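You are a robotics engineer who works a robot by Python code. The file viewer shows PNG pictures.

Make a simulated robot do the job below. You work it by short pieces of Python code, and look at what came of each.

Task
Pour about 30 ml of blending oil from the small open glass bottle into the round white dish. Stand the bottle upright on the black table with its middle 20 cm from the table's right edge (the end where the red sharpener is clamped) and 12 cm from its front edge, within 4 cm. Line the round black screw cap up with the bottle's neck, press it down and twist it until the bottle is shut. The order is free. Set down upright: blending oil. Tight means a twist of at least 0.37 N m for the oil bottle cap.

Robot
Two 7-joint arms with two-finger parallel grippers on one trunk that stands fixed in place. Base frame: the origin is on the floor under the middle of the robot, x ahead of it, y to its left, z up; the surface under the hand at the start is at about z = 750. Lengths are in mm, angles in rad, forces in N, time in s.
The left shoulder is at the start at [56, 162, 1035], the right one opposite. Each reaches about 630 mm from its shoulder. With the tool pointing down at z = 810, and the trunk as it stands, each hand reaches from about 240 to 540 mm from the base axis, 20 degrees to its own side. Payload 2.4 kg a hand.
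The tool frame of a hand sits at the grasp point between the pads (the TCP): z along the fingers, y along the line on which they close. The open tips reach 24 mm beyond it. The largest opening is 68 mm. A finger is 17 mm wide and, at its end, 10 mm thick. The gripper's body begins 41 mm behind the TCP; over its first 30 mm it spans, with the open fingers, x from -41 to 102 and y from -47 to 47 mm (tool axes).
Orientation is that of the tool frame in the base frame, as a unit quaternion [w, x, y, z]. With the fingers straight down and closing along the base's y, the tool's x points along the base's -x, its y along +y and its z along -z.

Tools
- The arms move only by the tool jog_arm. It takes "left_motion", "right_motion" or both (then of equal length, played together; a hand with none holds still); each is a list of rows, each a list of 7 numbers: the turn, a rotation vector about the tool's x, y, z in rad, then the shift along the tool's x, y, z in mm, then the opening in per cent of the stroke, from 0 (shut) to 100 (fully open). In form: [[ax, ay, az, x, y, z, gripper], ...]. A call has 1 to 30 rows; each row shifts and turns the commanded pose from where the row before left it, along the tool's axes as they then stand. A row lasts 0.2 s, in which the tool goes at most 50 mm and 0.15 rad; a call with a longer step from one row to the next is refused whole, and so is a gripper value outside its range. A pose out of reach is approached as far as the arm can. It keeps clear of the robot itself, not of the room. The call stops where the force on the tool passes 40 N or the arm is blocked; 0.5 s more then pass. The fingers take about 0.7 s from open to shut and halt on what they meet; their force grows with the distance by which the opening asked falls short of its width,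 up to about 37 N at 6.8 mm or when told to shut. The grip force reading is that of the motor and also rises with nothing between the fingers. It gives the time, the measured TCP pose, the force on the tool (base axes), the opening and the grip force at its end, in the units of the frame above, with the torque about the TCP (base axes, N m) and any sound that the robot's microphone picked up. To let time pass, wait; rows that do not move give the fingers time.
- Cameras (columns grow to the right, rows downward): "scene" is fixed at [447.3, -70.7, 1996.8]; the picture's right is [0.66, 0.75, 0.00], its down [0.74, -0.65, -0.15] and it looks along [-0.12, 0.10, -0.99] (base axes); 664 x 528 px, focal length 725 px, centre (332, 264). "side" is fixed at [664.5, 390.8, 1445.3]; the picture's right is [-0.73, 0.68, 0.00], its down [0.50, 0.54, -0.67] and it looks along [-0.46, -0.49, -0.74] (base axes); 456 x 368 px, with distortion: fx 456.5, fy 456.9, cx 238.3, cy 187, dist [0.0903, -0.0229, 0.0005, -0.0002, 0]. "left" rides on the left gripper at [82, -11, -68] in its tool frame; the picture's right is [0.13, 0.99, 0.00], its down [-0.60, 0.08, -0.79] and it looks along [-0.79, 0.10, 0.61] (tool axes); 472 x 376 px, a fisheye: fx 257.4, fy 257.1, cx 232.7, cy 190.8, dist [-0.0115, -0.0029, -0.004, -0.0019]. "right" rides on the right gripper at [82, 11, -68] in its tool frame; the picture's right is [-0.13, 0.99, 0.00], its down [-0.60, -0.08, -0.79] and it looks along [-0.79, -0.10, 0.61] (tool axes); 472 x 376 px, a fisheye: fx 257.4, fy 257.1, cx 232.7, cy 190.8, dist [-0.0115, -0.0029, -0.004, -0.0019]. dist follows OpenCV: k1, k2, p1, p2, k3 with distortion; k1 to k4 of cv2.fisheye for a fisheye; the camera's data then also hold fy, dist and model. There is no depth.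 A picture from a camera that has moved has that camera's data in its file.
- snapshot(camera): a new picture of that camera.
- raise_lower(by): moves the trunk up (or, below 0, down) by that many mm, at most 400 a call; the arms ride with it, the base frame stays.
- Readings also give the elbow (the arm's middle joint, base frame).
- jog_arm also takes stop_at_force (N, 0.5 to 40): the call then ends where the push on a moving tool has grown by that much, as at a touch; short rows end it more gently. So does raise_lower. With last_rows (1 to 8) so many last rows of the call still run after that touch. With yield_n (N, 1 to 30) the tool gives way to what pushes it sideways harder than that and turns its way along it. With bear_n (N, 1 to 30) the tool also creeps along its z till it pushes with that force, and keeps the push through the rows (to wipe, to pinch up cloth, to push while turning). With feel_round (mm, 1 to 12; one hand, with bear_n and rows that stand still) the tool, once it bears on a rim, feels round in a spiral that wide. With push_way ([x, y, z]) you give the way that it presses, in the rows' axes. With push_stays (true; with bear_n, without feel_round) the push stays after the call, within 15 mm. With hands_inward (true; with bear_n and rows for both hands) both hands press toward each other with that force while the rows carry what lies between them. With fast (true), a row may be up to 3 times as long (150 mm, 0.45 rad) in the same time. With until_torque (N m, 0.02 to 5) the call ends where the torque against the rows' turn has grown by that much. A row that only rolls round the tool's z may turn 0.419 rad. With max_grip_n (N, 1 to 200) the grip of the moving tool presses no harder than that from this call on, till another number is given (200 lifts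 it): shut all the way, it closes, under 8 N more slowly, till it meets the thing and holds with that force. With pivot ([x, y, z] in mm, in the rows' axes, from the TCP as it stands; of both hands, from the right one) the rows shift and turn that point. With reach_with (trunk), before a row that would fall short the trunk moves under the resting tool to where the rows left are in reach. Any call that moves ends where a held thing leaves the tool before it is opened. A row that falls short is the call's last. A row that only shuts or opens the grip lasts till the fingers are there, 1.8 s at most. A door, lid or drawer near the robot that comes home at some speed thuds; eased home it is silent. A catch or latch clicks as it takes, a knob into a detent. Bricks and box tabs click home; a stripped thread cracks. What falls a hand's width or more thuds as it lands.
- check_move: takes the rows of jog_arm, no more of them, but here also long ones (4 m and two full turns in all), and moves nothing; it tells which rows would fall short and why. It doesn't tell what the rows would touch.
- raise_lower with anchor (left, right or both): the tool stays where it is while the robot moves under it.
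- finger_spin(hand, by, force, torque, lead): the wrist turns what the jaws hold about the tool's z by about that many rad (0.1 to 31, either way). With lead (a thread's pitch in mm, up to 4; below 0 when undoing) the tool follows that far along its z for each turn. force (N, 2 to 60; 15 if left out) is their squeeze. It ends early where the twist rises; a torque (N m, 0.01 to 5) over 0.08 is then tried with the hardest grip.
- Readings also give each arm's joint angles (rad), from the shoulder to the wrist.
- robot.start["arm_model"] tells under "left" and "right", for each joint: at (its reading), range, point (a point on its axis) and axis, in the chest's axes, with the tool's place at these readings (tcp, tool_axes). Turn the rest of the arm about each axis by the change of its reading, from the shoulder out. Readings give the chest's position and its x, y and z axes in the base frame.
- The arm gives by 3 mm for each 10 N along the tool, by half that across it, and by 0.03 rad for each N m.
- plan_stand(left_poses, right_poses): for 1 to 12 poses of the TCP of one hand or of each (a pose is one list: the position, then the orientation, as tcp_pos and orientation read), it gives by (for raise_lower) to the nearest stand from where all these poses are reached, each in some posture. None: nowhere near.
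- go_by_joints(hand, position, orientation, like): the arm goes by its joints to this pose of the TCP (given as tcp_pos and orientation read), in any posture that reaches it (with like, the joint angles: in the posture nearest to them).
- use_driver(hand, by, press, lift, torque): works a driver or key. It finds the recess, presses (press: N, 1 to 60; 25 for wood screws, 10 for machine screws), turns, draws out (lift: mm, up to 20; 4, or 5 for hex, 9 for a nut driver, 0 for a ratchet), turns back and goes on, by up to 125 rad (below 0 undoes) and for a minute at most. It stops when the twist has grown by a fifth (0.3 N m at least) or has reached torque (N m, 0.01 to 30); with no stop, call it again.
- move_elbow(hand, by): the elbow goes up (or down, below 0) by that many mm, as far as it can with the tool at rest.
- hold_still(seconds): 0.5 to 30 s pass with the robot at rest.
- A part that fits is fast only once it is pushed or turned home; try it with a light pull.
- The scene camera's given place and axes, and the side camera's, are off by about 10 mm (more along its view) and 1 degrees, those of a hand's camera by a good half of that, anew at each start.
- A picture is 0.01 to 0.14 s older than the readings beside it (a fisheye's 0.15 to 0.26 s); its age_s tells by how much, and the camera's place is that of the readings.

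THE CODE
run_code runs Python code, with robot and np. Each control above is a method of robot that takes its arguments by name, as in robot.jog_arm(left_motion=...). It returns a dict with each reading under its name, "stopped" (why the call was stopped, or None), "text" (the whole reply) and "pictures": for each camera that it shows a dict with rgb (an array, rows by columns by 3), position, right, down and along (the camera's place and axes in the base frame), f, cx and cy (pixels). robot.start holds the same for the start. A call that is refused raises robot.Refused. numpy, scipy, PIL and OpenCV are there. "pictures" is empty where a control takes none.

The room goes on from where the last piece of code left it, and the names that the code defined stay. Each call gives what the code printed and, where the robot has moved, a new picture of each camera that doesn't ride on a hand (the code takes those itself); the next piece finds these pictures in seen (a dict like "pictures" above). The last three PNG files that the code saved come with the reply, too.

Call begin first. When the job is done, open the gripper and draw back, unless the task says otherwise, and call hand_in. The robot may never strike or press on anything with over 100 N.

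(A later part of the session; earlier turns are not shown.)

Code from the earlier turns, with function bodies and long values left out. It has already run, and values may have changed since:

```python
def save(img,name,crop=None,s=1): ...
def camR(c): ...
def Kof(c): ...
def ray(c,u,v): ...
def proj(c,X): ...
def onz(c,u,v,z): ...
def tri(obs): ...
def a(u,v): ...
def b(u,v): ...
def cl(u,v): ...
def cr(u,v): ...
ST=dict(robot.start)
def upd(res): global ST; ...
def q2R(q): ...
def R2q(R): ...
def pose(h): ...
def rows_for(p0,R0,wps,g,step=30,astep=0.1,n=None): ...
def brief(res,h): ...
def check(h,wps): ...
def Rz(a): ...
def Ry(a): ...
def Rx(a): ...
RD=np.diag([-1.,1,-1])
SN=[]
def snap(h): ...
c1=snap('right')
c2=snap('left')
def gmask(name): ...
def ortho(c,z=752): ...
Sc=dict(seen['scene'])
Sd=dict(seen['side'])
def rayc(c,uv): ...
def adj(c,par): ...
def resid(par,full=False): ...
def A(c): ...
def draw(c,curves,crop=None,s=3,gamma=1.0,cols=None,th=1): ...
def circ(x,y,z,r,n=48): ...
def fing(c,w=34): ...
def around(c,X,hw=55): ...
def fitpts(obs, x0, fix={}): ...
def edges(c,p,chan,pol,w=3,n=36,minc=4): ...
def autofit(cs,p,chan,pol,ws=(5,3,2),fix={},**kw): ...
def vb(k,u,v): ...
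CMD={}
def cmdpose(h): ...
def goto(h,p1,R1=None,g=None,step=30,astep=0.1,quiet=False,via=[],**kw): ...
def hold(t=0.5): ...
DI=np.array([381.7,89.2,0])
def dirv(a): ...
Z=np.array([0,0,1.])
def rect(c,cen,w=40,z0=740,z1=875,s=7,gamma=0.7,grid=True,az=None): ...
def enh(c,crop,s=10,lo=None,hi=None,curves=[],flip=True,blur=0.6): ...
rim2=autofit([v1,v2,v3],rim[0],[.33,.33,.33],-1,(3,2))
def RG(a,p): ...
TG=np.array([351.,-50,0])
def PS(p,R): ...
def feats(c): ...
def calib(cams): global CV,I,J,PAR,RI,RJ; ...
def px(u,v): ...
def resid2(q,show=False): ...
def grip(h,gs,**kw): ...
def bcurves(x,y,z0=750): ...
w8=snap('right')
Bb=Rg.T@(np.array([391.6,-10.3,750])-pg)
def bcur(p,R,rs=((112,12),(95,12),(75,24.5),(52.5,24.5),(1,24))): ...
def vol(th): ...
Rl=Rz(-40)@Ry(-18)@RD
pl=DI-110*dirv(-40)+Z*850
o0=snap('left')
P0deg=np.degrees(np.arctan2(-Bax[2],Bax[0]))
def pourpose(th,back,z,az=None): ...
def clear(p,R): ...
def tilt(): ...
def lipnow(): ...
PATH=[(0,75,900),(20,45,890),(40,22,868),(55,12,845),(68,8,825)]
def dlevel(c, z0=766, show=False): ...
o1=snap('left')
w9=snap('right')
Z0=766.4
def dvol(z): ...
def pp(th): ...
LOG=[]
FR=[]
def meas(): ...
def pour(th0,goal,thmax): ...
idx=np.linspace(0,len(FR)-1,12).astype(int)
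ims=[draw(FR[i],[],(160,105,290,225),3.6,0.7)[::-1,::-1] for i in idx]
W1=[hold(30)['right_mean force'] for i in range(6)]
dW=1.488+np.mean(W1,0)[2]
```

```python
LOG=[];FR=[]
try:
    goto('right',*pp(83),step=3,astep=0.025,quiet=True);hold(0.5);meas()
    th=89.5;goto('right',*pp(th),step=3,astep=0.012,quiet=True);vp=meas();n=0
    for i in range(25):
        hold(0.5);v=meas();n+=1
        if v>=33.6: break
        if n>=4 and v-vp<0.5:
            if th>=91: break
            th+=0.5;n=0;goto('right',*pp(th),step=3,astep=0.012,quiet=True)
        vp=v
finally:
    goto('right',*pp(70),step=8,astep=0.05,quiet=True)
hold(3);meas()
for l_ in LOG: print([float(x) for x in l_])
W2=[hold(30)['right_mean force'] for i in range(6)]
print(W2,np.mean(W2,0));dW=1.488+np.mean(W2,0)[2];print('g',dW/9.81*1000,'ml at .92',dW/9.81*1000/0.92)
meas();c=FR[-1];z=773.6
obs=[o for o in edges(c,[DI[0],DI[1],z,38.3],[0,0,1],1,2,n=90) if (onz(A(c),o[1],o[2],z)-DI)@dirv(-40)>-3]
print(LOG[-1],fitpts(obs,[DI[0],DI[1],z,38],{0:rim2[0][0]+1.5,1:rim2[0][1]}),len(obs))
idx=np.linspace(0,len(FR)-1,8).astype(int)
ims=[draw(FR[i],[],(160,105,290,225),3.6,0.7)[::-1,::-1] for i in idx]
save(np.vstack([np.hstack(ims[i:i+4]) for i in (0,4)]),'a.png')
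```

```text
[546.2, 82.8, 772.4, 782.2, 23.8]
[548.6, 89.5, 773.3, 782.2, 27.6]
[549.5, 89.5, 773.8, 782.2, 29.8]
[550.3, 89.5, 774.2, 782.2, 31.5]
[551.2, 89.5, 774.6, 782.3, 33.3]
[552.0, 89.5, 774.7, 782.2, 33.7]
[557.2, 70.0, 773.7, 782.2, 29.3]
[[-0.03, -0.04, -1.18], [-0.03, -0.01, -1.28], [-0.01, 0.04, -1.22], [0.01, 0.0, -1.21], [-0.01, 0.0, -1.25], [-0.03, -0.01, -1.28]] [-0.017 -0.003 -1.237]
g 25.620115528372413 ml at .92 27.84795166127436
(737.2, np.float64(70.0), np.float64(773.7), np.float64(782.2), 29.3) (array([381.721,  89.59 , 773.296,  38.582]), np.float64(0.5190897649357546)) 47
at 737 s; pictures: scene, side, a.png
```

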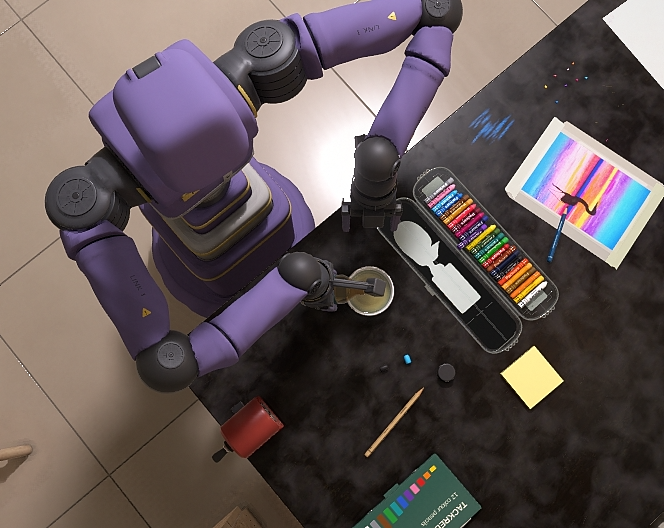

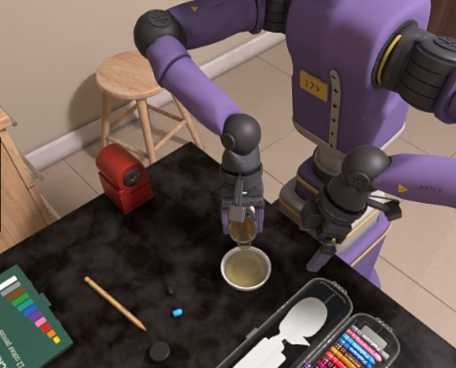

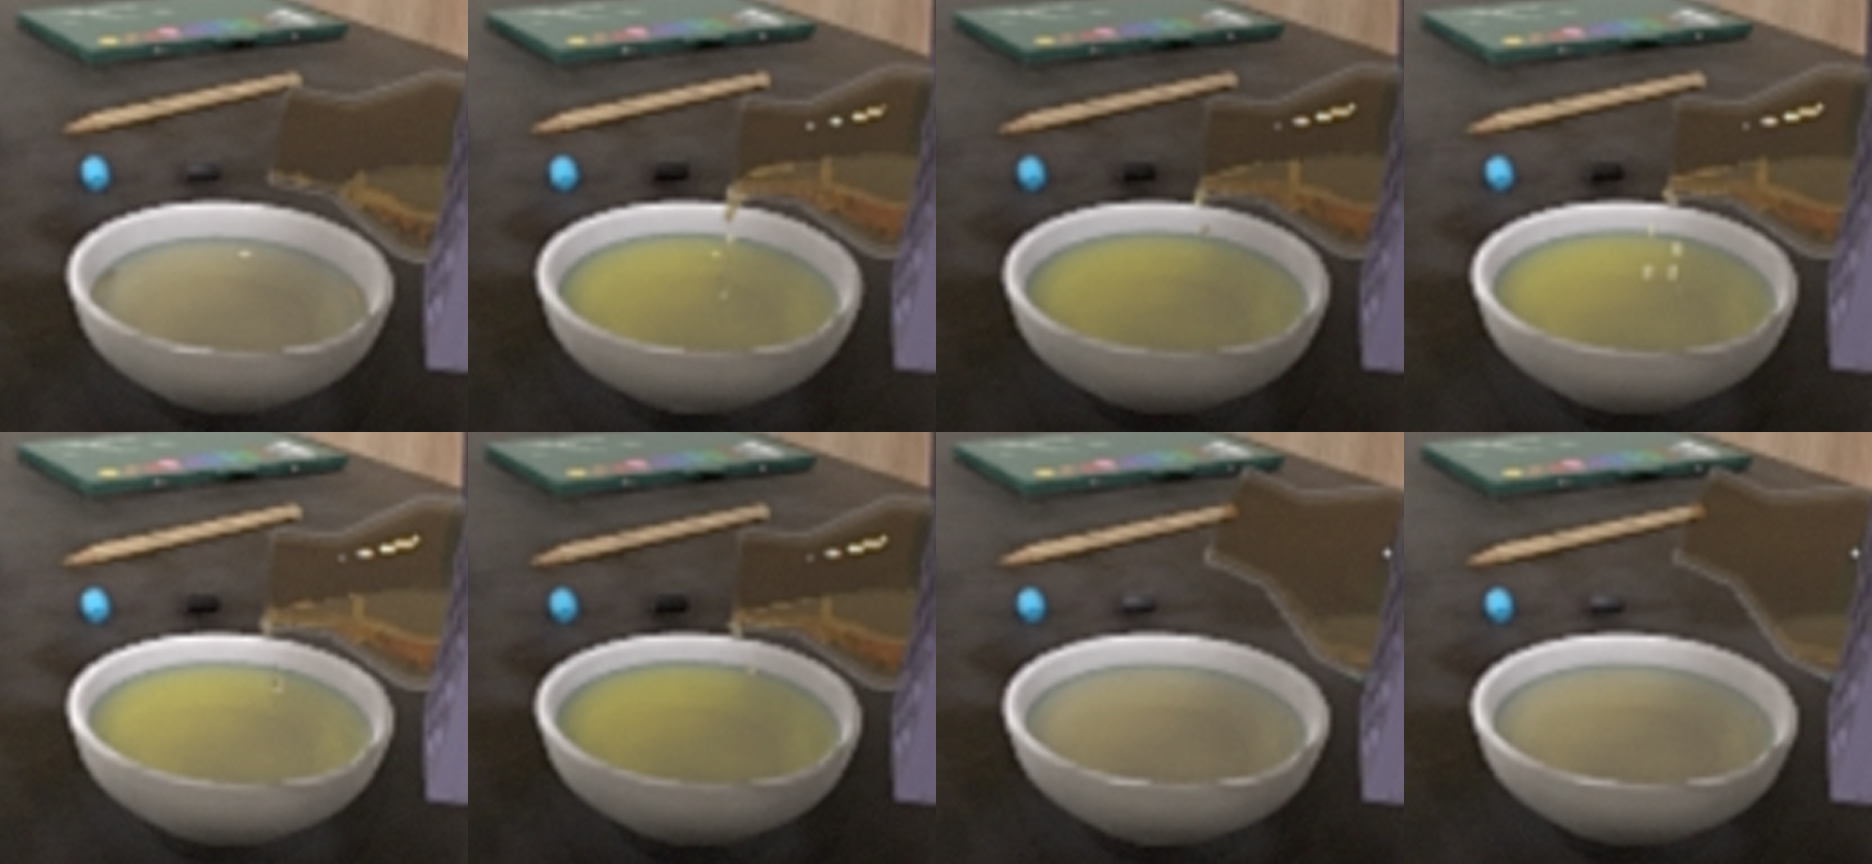

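```python
check('right',[pourpose(*t) for t in PATH[::-1][1:]])
for t in PATH[::-1][1:]:
    goto('right',*pourpose(*t),step=6,astep=0.035);print('   tilt',tilt(),ST['right_elbow'])
hold(4);w10=snap('right')
save(np.hstack([enh(v,(165,70,305,210),7,lo=(15,8,0),hi=(85,65,40),flip=False) for v in (w8,w10)]),'a.png')
```

```text
every row is in reach
right t 739.4 pos [334.5, 33.4, 824.1] q [-0.11, 0.876, 0.407, 0.236] F [-0.6, 0.5, -1.6] T [0.01, -0.02, 0.04] w 46.1 gf 36.0 stop None
   err [-1.069 -0.67   0.623] [ 0.005 -0.003 -0.003] joints [1.7, 0.449, -1.895, 2.133, -2.231, 0.983, 1.044]
   tilt 54.66626803256526 [280.4, -245.1, 1032.6]
right t 741.5 pos [334.0, 31.5, 831.6] q [-0.161, 0.837, 0.39, 0.348] F [-0.5, -0.4, -1.9] T [0.01, -0.03, -0.05] w 46.1 gf 36.6 stop None
   err [-0.033 -0.74  -0.111] [ 0.002 -0.004 -0.001] joints [1.564, 0.588, -1.88, 2.267, -2.667, 0.93, 1.192]
   tilt 39.73783436304945 [263.2, -275.4, 1006.0]
right t 744.0 pos [329.6, 23.9, 839.3] q [-0.228, 0.764, 0.355, 0.488] F [1.0, -0.1, -1.2] T [-0.02, 0.02, 0.01] w 46.1 gf 36.3 stop None
   err [ 0.346 -2.644  1.279] [ 0.006 -0.002 -0.001] joints [0.447, 0.614, -0.916, 2.328, -2.866, 0.848, 0.394]
   tilt 19.651463226021658 [129.8, -283.7, 850.0]
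right t 746.3 pos [321.7, 19.3, 838.1] q [-0.283, 0.668, 0.311, 0.614] F [-0.2, -0.3, -0.7] T [0.03, 0.01, 0.03] w 46.1 gf 36.5 stop None
   err [-1.121  0.423 -0.5  ] [ 0.001 -0.006 -0.005] joints [0.079, 0.536, -0.684, 2.217, -2.759, 0.305, -0.016]
   tilt 0.34873843099880897 [61.6, -269.7, 830.3]
at 750 s; pictures: scene, side, a.png
```

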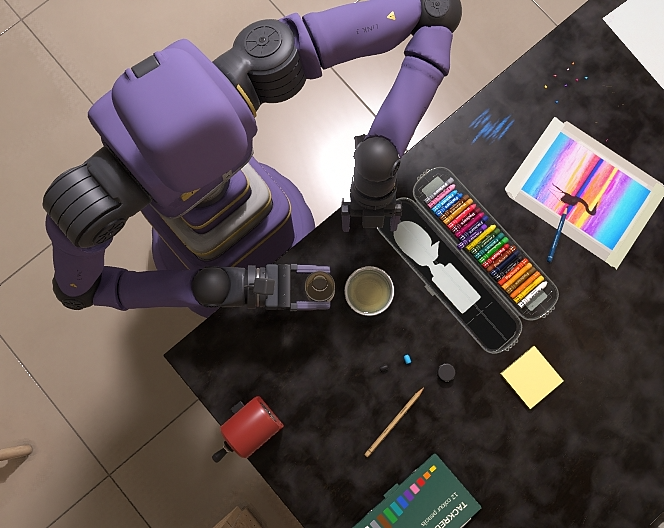

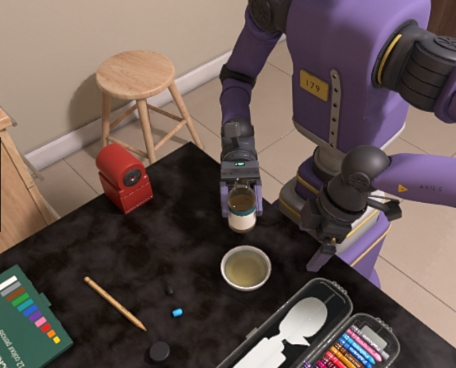

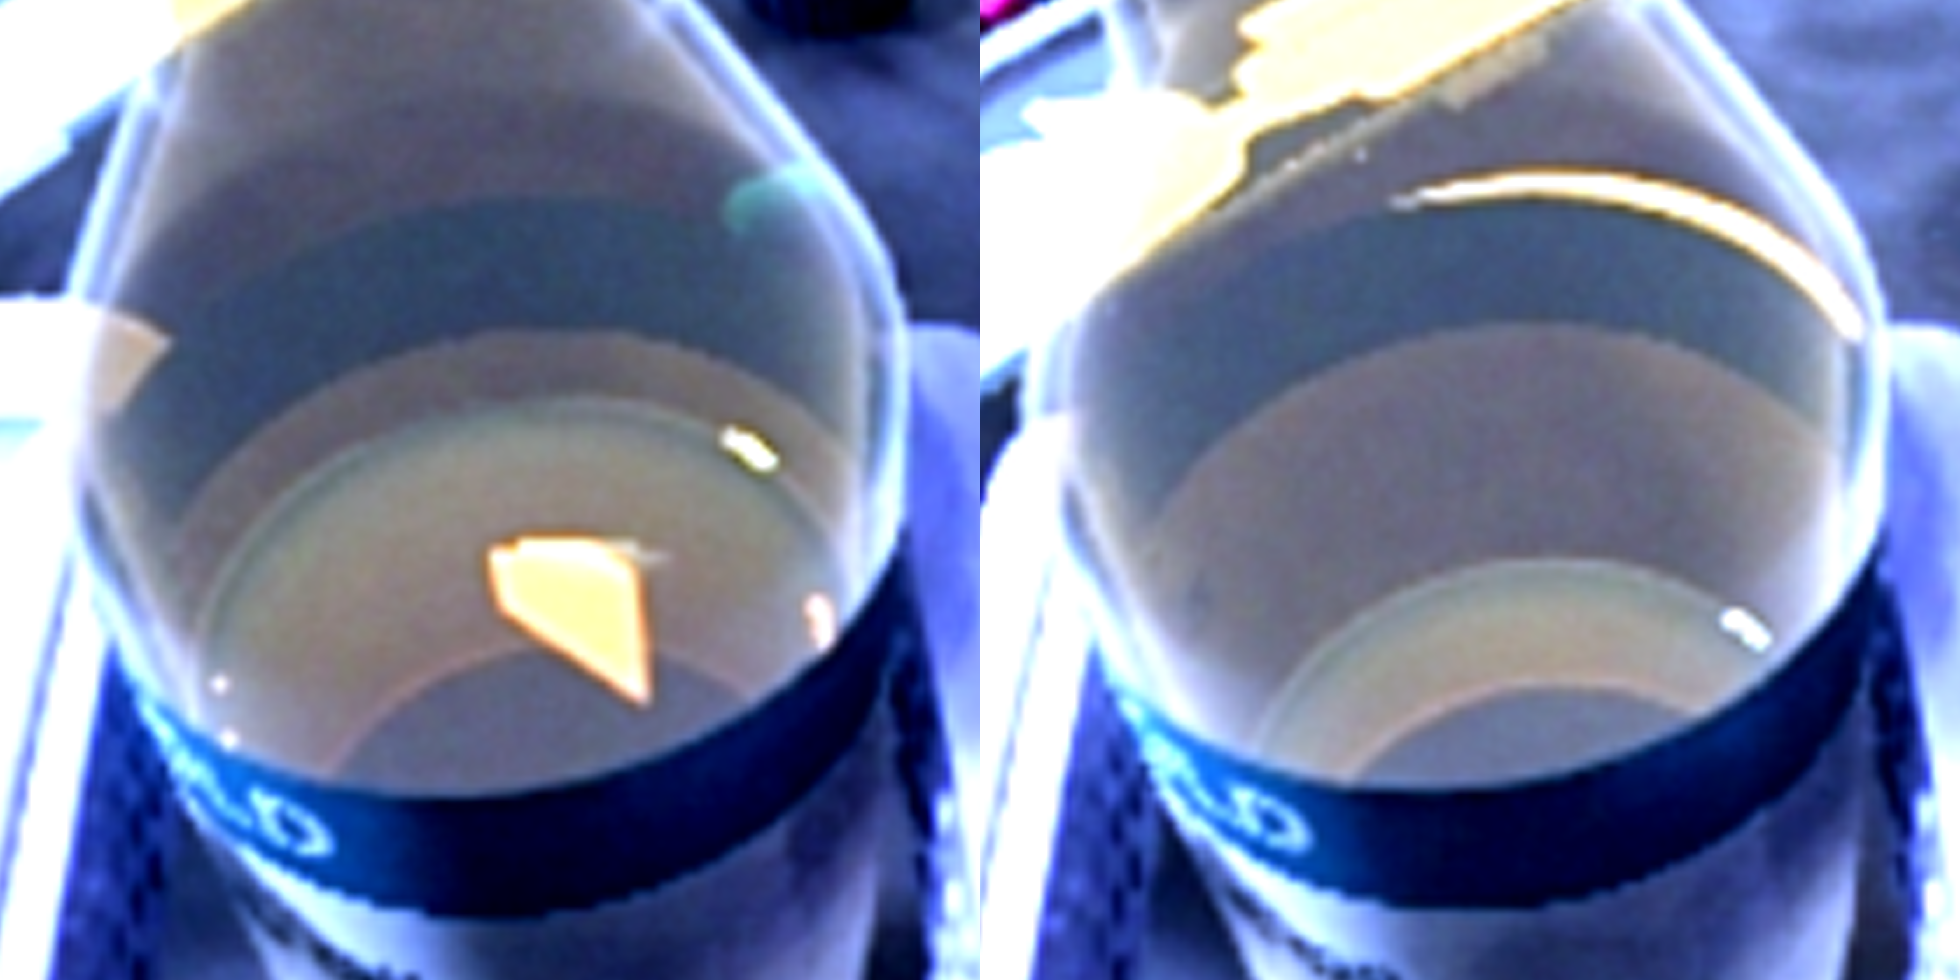

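```python
def pk(c,L): return [(c,165+((u%980)-3)/7,70+(v-3)/7) for u,v in L]
out=[]
for c,lb,lq in ((w8,[(550,330),(300,402),(185,515),(750,378),(835,440),(470,918),(300,878),(190,800),(700,868),(830,765)],[(570,397),(400,432),(280,515),(205,620),(700,418),(800,485)]),
                (w10,[(1535,323),(1280,395),(1165,510),(1730,370),(1820,435),(1450,910),(1280,870),(1170,793),(1680,860),(1810,757)],[(1560,558),(1400,600),(1300,675),(1255,740),(1680,580),(1770,640)])):
    b0=c['tp']+c['tR']@Bb
    L_,e=fitpts(pk(c,lb),[b0[0],b0[1],b0[2]+52,24.3],{3:24.3});print('label',L_-np.r_[b0,0],e)
    for ri in (21.5,22,22.5,None):
        fx={0:L_[0],1:L_[1]}
        if ri: fx[3]=ri
        Q,e=fitpts(pk(c,lq),[L_[0],L_[1],L_[2]-15,22],fx);print('  ',ri,Q[2]-L_[2],Q[3],e);out.append((Q[2]-L_[2],Q[3]))
for k in range(3): print(out[k][1],(out[k][0]-out[k+4][0])*np.pi*out[k][1]**2/1000)
```

```text
label [-0.843  1.715 50.54  24.3  ] 0.2163924719555542
   21.5 -4.039660749794734 21.5 0.9753051494674392
   22 -4.682000260748282 22.0 0.8970148269680625
   22.5 -5.274787633447772 22.5 0.8703060571964466
   None -5.074929098147095 22.323626168406207 0.8735969808451794
label [ 0.268 -0.442 52.464 24.3  ] 0.3047175704847201
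   21.5 -22.599834250010304 21.5 0.6586019900920436
   22 -23.349235668668825 22.0 0.5907880583611409
   22.5 -24.084152108542753 22.5 0.5771669933052483
   None -23.63550724953177 22.198643308205966 0.5793303754495416
21.5 26.953106305724095
22.0 28.384107216251547
22.5 29.915001634660932
at 750 s; pictures: none, as the robot has not moved
```

```python
for t in PATH[1:3]: goto('right',*pourpose(*t),step=8,astep=0.035,quiet=True)
print(ST['right_elbow'])
res=upd(robot.move_elbow(hand='right',by=float(1005-ST['right_elbow'][2])));print(res['stopped'],res['right_elbow'],tilt());CMD.pop('right',None)
for t in PATH[3:]: goto('right',*pourpose(*t),step=5,astep=0.025)
print(tilt(),lipnow(),clear(*pose('right')))
LOG=[];FR=[];meas()
if np.linalg.norm(lipnow()[:2]-DI[:2])<15 and abs(tilt()-68)<1.5:
    try:
        off=68-tilt()
        goto('right',*pp(83),step=3,astep=0.025,quiet=True);hold(0.5);meas()
        goto('right',*pp(89.5+83-tilt()),step=3,astep=0.012,quiet=True);meas()
        for i in range(4):
            hold(0.5);v=meas()
            if v>=35.4: break
    finally:
        goto('right',*pp(70),step=8,astep=0.05,quiet=True)
    hold(4);meas()
for l_ in LOG: print([float(x) for x in l_])
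idx=np.linspace(0,len(FR)-1,8).astype(int)
ims=[draw(FR[i],[],(160,105,290,225),3.6,0.7)[::-1,::-1] for i in idx]
save(np.vstack([np.hstack(ims[i:i+4]) for i in (0,4)]),'a.png')
```

```text
[140.2, -203.0, 821.6]
None [265.1, -275.0, 1003.1] 39.78885985745686
right t 759.1 pos [335.7, 34.9, 822.8] q [-0.111, 0.875, 0.409, 0.233] F [1.5, -1.2, -1.1] T [-0.03, 0.02, -0.03] w 46.1 gf 36.2 stop None
   err [ 0.131  0.83  -0.677] [0.003 0.002 0.003] joints [1.702, 0.449, -1.904, 2.128, -2.229, 0.97, 1.037]
right t 761.5 pos [335.4, 34.5, 816.6] q [-0.065, 0.897, 0.416, 0.135] F [0.0, -0.5, -1.2] T [0.01, 0.01, 0.02] w 46.1 gf 36.3 stop None
   err [-0.614 -0.101 -0.899] [ 0.008 -0.001 -0.004] joints [1.792, 0.325, -1.92, 1.979, -1.88, 1.04, 0.887]
67.6066283401903 [376.106  82.765 824.535] (np.float64(12.5), np.float64(18.7))
[761.5, 67.6, 773.8, 782.3, 29.8]
[764.8, 82.9, 773.7, 782.2, 29.3]
[767.0, 89.6, 773.7, 782.2, 29.3]
[767.9, 89.4, 773.7, 782.2, 29.3]
[768.4, 89.4, 773.7, 782.2, 29.3]
[768.9, 89.4, 773.7, 782.2, 29.3]
[769.4, 89.4, 773.7, 782.2, 29.3]
[775.3, 70.1, 773.8, 782.2, 29.8]
at 775 s; pictures: scene, side, a.png
```

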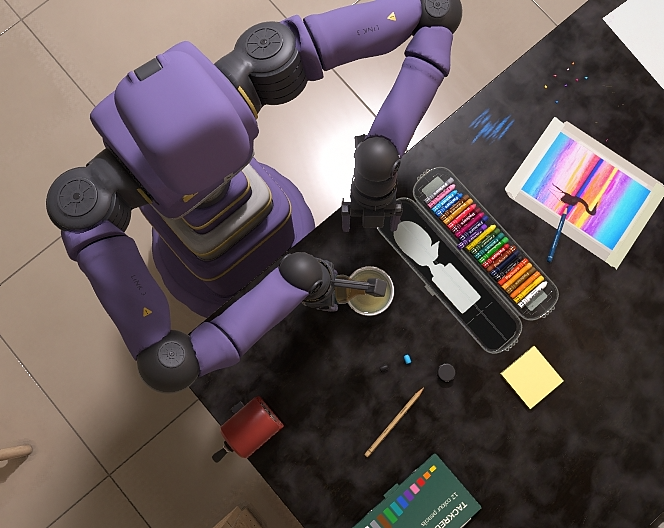

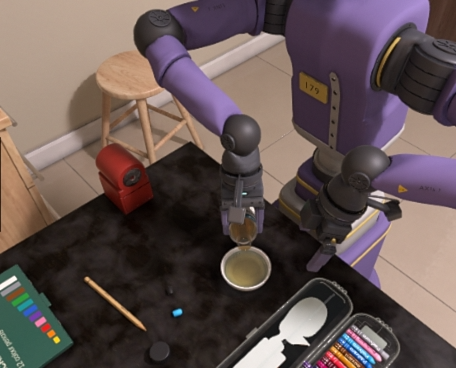

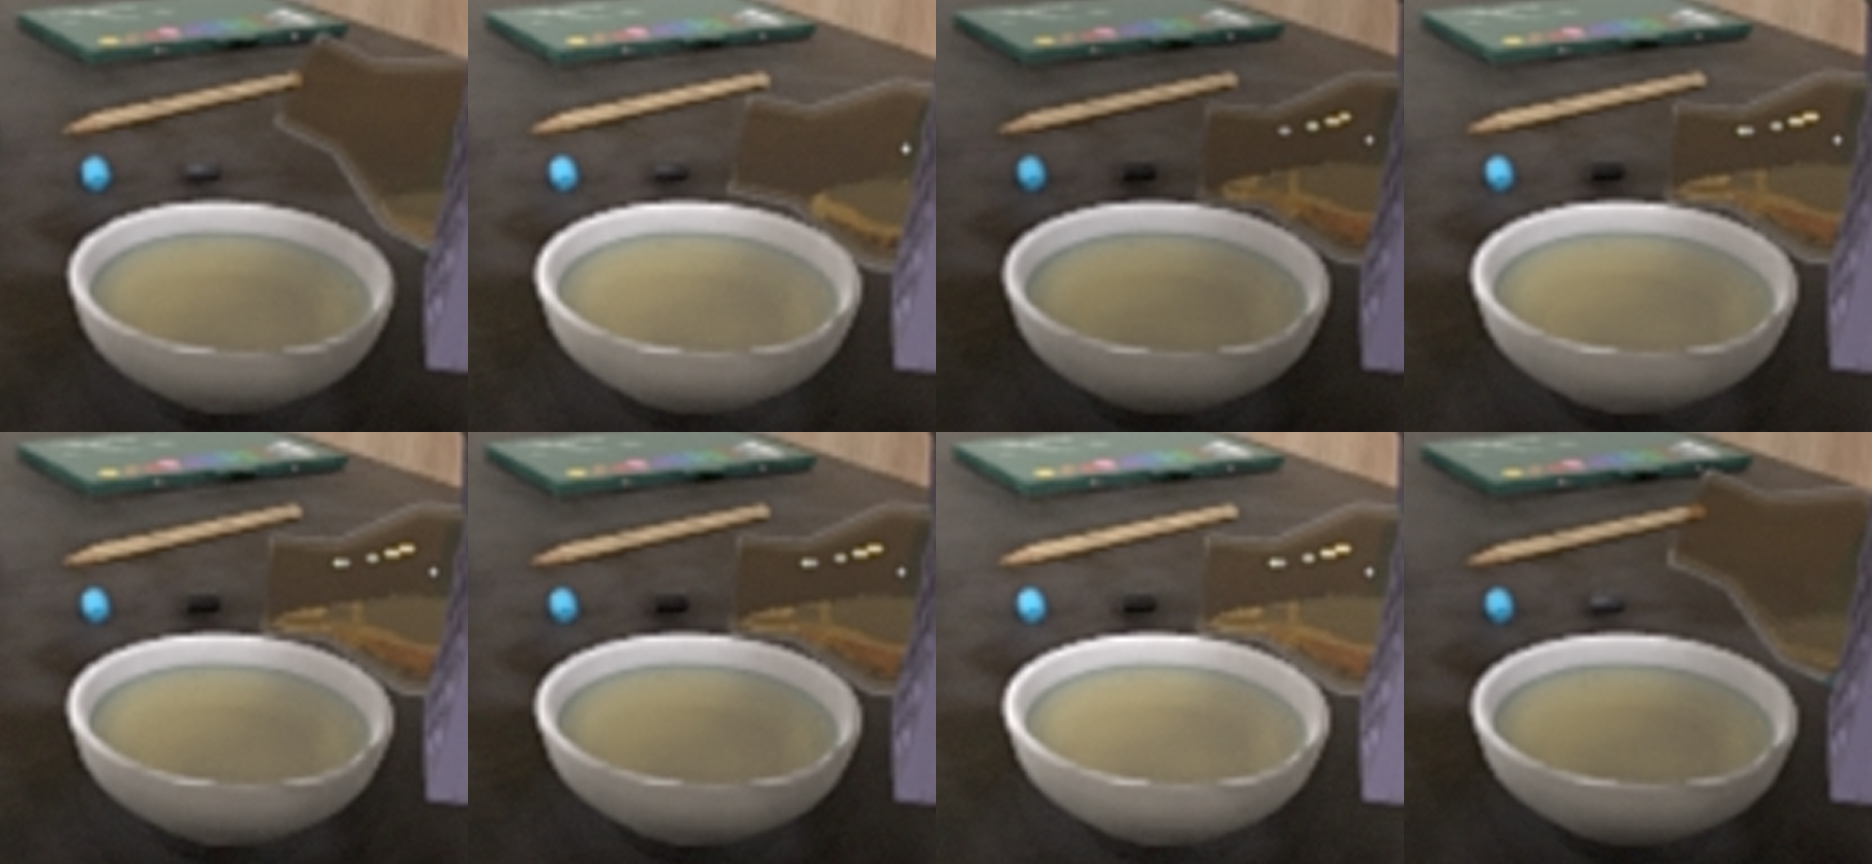

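```python
LOG=[];FR=[];meas()
def yel(c):
    u,v=proj(A(c),[DI[0],DI[1],773])[0];p=np.asarray(c['rgb'])[int(v)-4:int(v)+5,int(u)-5:int(u)+20].reshape(-1,3).mean(0);return p[2]/p[1]
y0=yel(FR[-1]);YL=[y0]
try:
    goto('right',*pp(83),step=3,astep=0.025,quiet=True);hold(0.5);meas();YL.append(yel(FR[-1]))
    off=83-tilt();done=False
    for th in (90.0,90.4,90.8):
        goto('right',*pp(th+off),step=3,astep=0.012,quiet=True)
        for i in range(3):
            v=meas();YL.append(yel(FR[-1]))
            if YL[-1]<y0-0.04 or v>31: done=True;break
            hold(0.5)
        if done:
            hold(0.7);meas();YL.append(yel(FR[-1]));break
finally:
    goto('right',*pp(70),step=8,astep=0.05,quiet=True)
hold(4);meas();YL.append(yel(FR[-1]))
for l_,y in zip(LOG,YL): print([float(x) for x in l_],round(y,3))
W3=[hold(30)['right_mean force'] for i in range(6)]
print(np.mean(W3,0));dW=1.488+np.mean(W3,0)[2];print('g',dW/9.81*1000,'ml at .92',dW/9.81*1000/0.92)
idx=np.linspace(0,len(FR)-1,8).astype(int)
ims=[draw(FR[i],[],(160,105,290,225),3.6,0.7)[::-1,::-1] for i in idx]
save(np.vstack([np.hstack(ims[i:i+4]) for i in (0,4)]),'a.png')
```

```text
[775.3, 70.1, 773.8, 782.2, 29.8] 0.675
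[778.3, 83.0, 773.8, 782.2, 29.8] 0.673
[781.1, 90.0, 773.8, 782.2, 29.8] 0.672
[781.9, 90.0, 774.1, 782.3, 31.1] 0.673
[783.0, 90.0, 774.2, 782.2, 31.5] 0.671
[789.1, 70.2, 774.4, 782.2, 32.4] 0.673
[-0.005  0.003 -1.188]
g 30.547060822290188 ml at .92 33.203326980750205
at 969 s; pictures: scene, side, a.png
```

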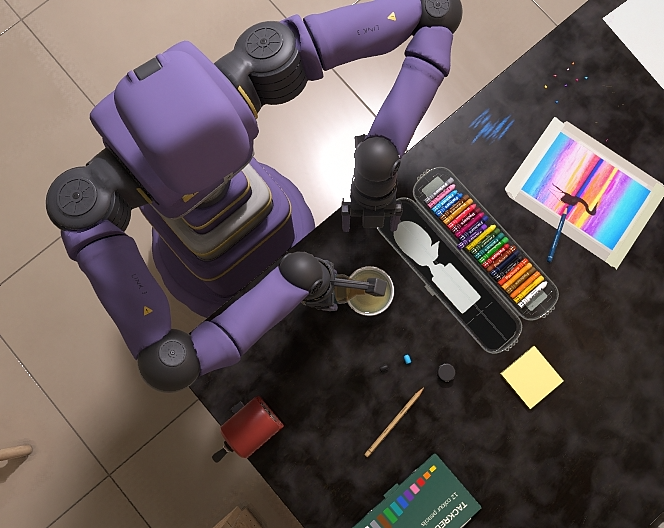

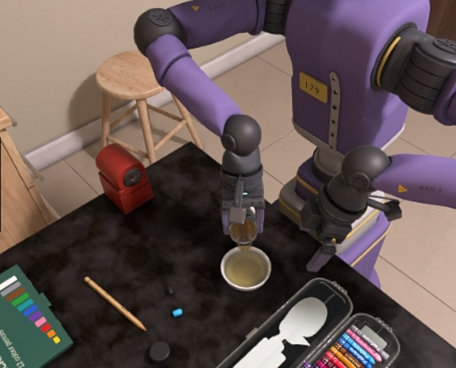

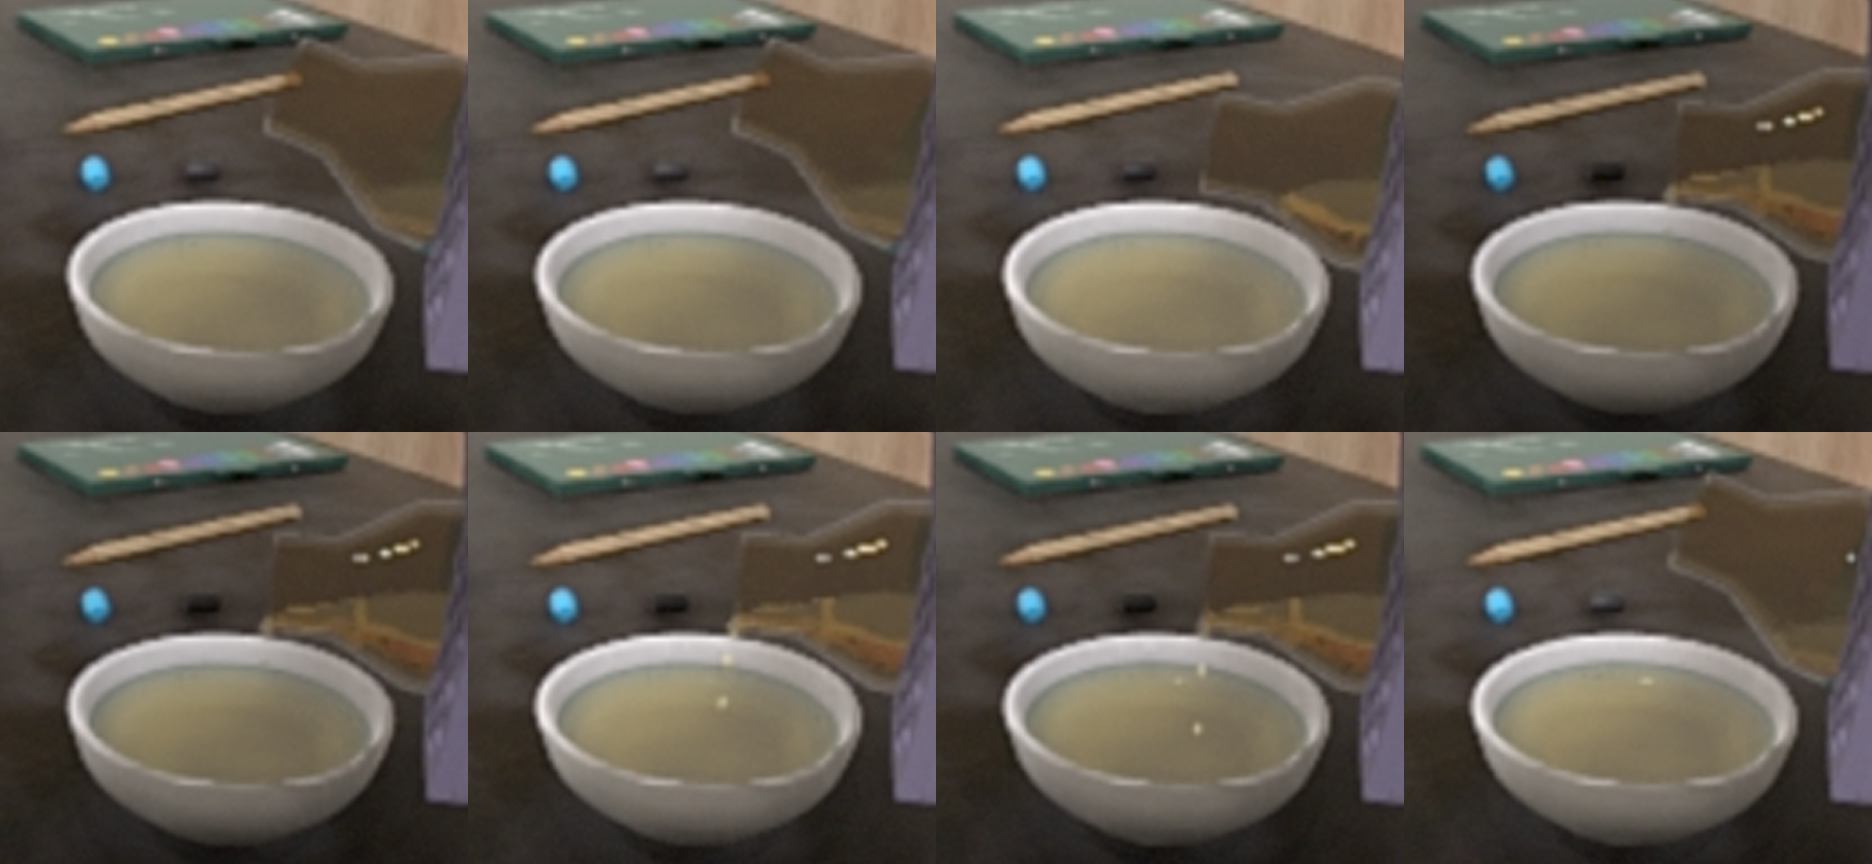

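```python
for t in PATH[::-1][1:]:
    goto('right',*pourpose(*t),step=6,astep=0.035,quiet=True)
print('corner',tri([(A(c2),22/2-.25,72/2-.25),(A(c1),(1219-944)/2-.25,68/2-.25),(A(Sd),191,142),(A(Sc),164,355)]))
def stand(xy,zb,az=45):
    R=RG(az,P0deg);return np.array([xy[0],xy[1],zb])-R@Bb,R
check('right',[stand(TG,775),stand(TG,748),(stand(TG,750)[0]-60*dirv(45),stand(TG,750)[1])])
goto('right',*stand(TG,772),step=8,astep=0.03);hold(3);print(tilt(),ST['right_elbow'])
w11=snap('right');o2=snap('left')
save(np.hstack([enh(v,(165,70,305,210),7,lo=(15,8,0),hi=(85,65,40),flip=False) for v in (w10,w11)]),'a.png')
save(draw(o2,[],None,3,0.6)[::-1,::-1],'b.png')
```

```text
corner (array([ 231.996, -251.127,  744.856]), [array([0.8, 0.3]), array([ 0.5, -0.1]), array([-0.5, -0.7]), array([-0.6, -0.3])])
every row is in reach
right t 980.0 pos [344.1, -55.2, 821.0] q [-0.257, 0.682, 0.28, 0.625] F [0.8, -0.6, -2.3] T [0.0, -0.02, -0.01] w 46.1 gf 35.9 stop None
   err [-2.168 -0.432 -0.6  ] [ 0.003 -0.002 -0.006] joints [0.014, 0.745, -0.527, 2.175, -2.468, 0.126, -0.136]
0.18027386271001383 [54.5, -312.8, 848.4]
at 983 s; pictures: scene, side, a.png, b.png
```

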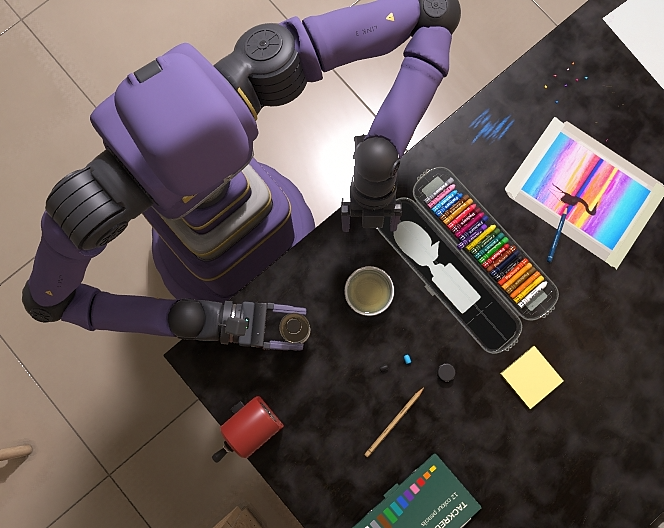

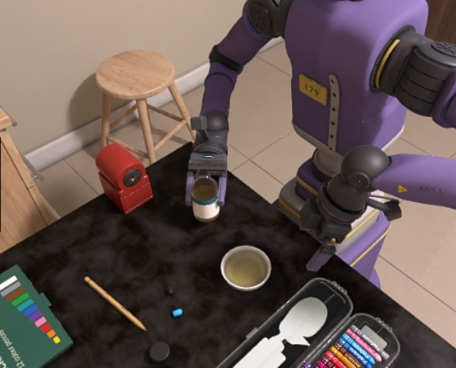

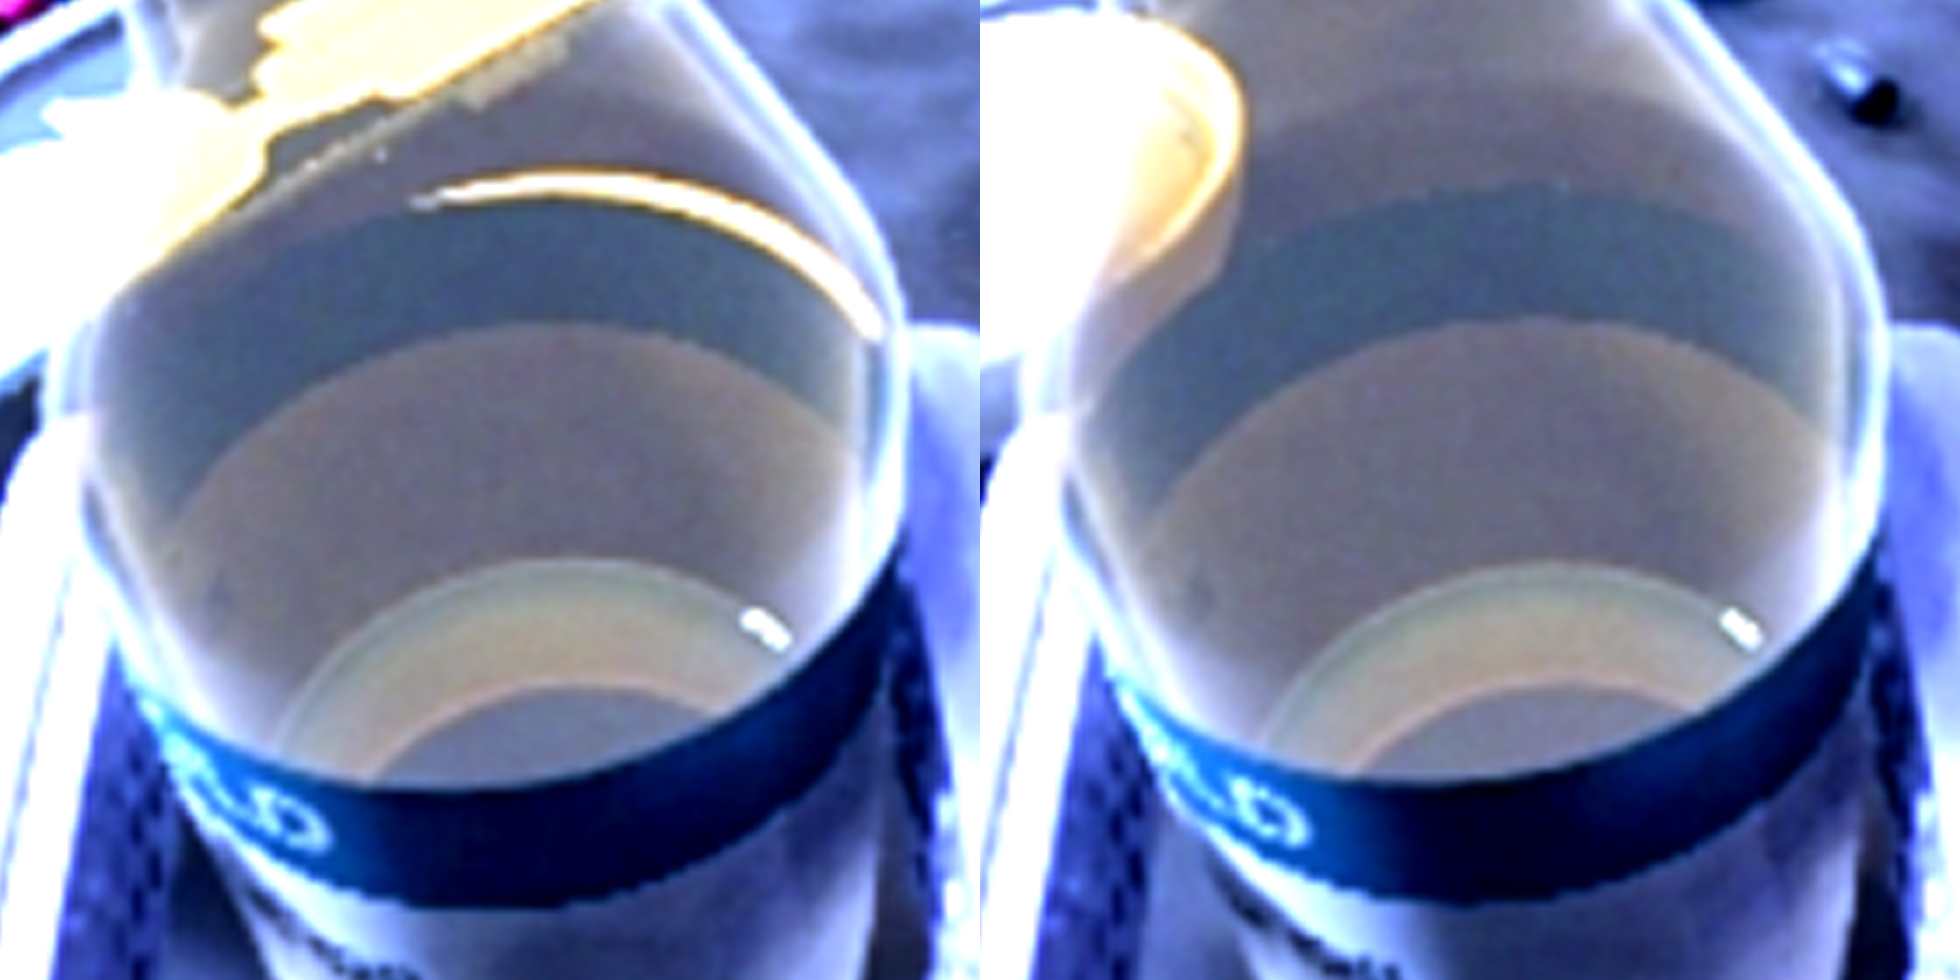

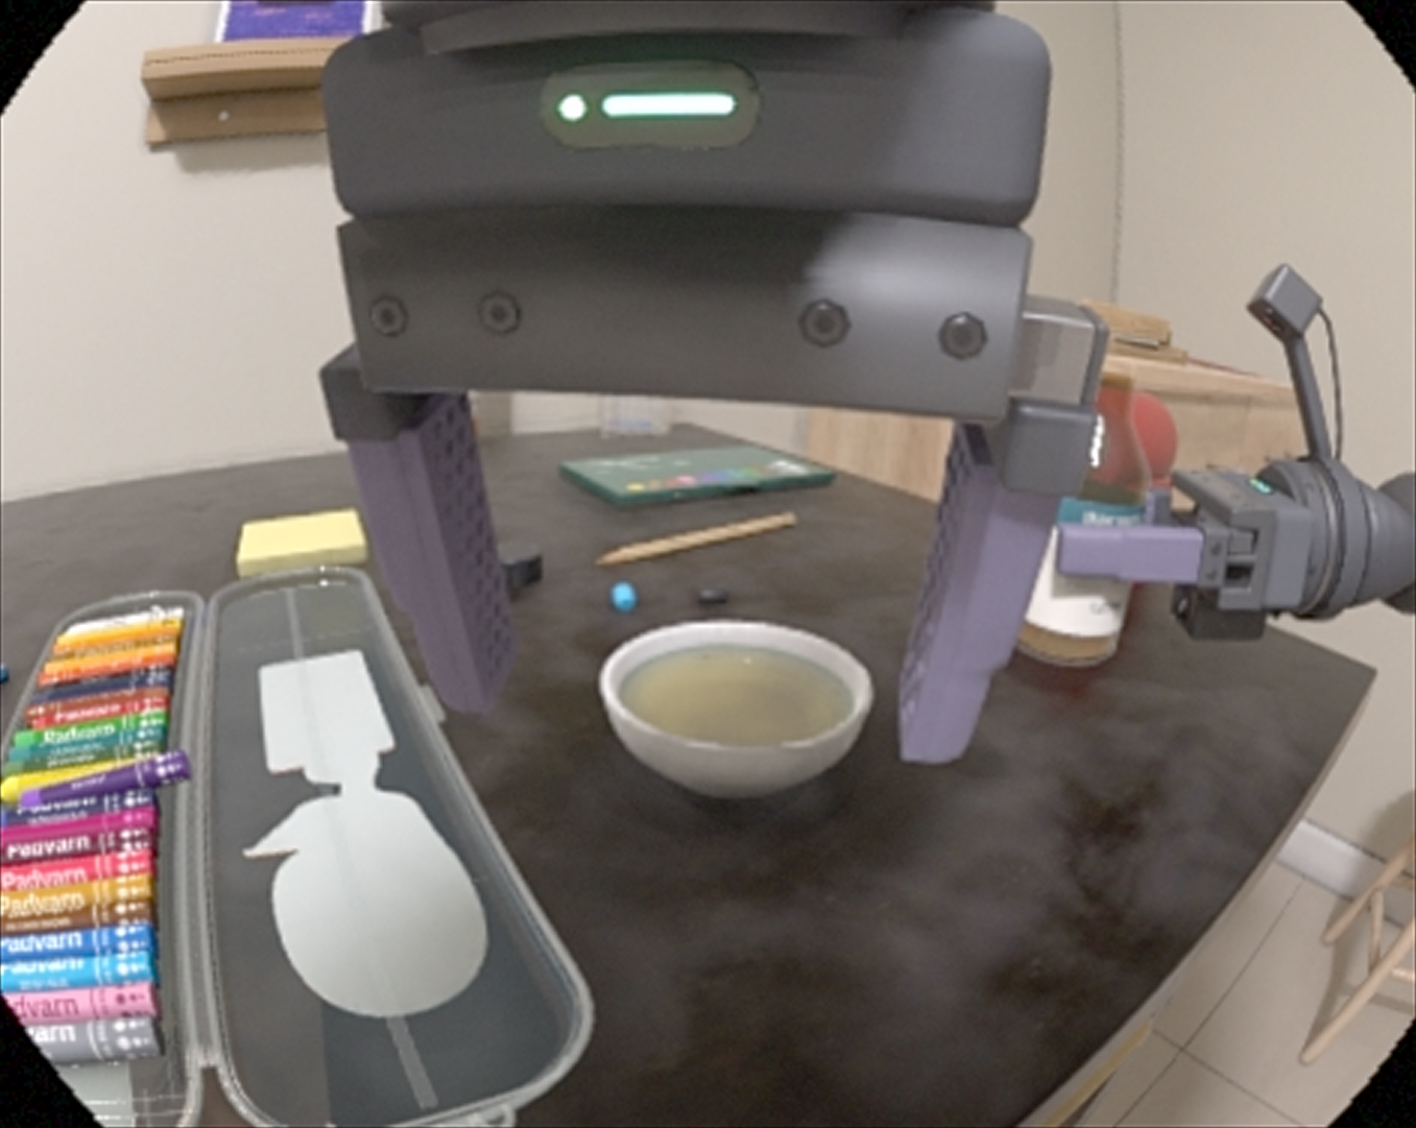

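```python
TG=np.array([354.,-50,0])
goto('right',*stand(TG,756),step=5,stop_at_force=4)
r_=hold(1);print(r_['right_mean force'])
for zb in (753,751.5,750,749,748,747):
    goto('right',*stand(TG,zb),step=2,quiet=True,stop_at_force=5);r_=hold(1);p,R=pose('right');print(zb,(p+R@Bb),r_['right_mean force'],tilt())
    if r_['right_mean force'][2]>0.0: break
w12=snap('right')
```

```text
right t 984.2 pos [346.8, -56.9, 805.7] q [-0.257, 0.682, 0.28, 0.625] F [0.4, 0.0, -1.5] T [-0.02, 0.0, -0.01] w 46.1 gf 35.9 stop None
   err [-2.468 -2.132  0.1  ] [ 0.003 -0.002 -0.006] joints [0.044, 0.759, -0.588, 2.105, -2.454, 0.051, -0.152]
[0.05, -0.01, -1.29]
753 [351.485 -51.204 753.317] [-0.02, 0.01, -1.24] 0.17047511306891985
751.5 [352.985 -52.404 749.517] [-0.12, 0.1, -0.98] 0.17047511306891985
750 [352.87  -52.386 749.518] [0.87, -0.48, 2.89] 0.16965194683309115
at 990 s; pictures: scene, side
```

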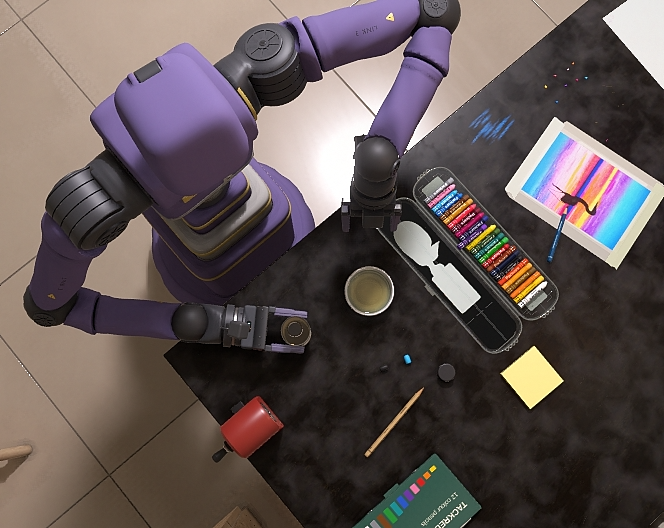

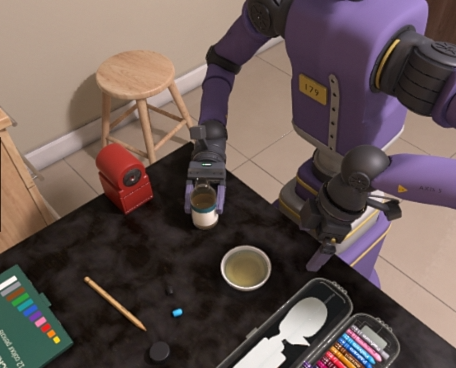

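```python
goto('right',*stand(TG,751),step=2,quiet=True)
grip('right',[62,68,74,80,90,100,100]);hold(1);print(ST['right_mean force'])
w13=snap('right')
CAP=np.array([571.2,98,0])
goto('left',[330,170,930],Rz(-15)@Ry(-18)@RD,via=[(pl+Z*50,Rl)],step=20)
for lean in (10,15,20,25,30):
    R=Rz(-10)@Ry(-lean)@RD;tp=CAP+Z*758-R[:,2]*16
    print(lean,tp);check('left',[(tp+Z*60-dirv(-10)*30,R),(tp+Z*30,R),(tp,R)])
for by in (0,):
    for lean in (0,5,10,15):
        R=Rz(-10)@Ry(-lean)@RD;tp=CAP+Z*758-R[:,2]*16
        print(lean,robot.plan_stand(left_poses=[PS(tp,R),PS(tp+Z*25,R)])['text'])
save(np.hstack([draw(v,[],(140,0,340,250),4,0.6) for v in (w12,w13)]),'c.png')
```

```text
right t 992.7 pos [347.7, -57.1, 799.4] q [-0.256, 0.684, 0.28, 0.623] F [0.5, -0.3, -0.3] T [-0.01, 0.05, 0.04] w 67.9 gf 0.2 stop None
[0.06, -0.13, 0.17]
left t 995.8 pos [329.8, 170.8, 929.6] q [0.154, 0.128, 0.979, -0.023] F [0.5, 0.8, -0.2] T [0.02, 0.02, -0.03] w 68.2 gf 0.2 stop None
   err [-0.2  0.8 -0.4] [-0.005  0.003  0.001] joints [2.227, 1.176, -1.878, 2.344, 1.576, -1.356, 0.902]
10 [568.464  98.482 773.757]
left hand would fall short: row 2, 3 (row 2: the arm is stretched; short by 35.0 mm and 0.0 rad; the last pose is in reach with the trunk moved by -150.0 mm; with reach_with the robot looks for a place from which the rows are in reach)
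15 [567.122  98.719 773.455]
left hand would fall short: row 2, 3 (row 2: the arm is stretched; short by 16.0 mm and 0.0 rad; the last pose is in reach with the trunk moved by -50.0 mm; with reach_with the robot looks for a place from which the rows are in reach)
20 [565.811  98.95  773.035]
left hand would fall short: row 3 (row 3: the arm is stretched; short by 19.0 mm and 0.0 rad; the last pose is in reach with the trunk moved by -150.0 mm; with reach_with the robot looks for a place from which the rows are in reach)
25 [564.541  99.174 772.501]
every row is in reach
30 [563.322  99.389 771.856]
every row is in reach
0 by: None
5 by: None
10 by: None
15 by: None
at 996 s; pictures: scene, side, c.png
```

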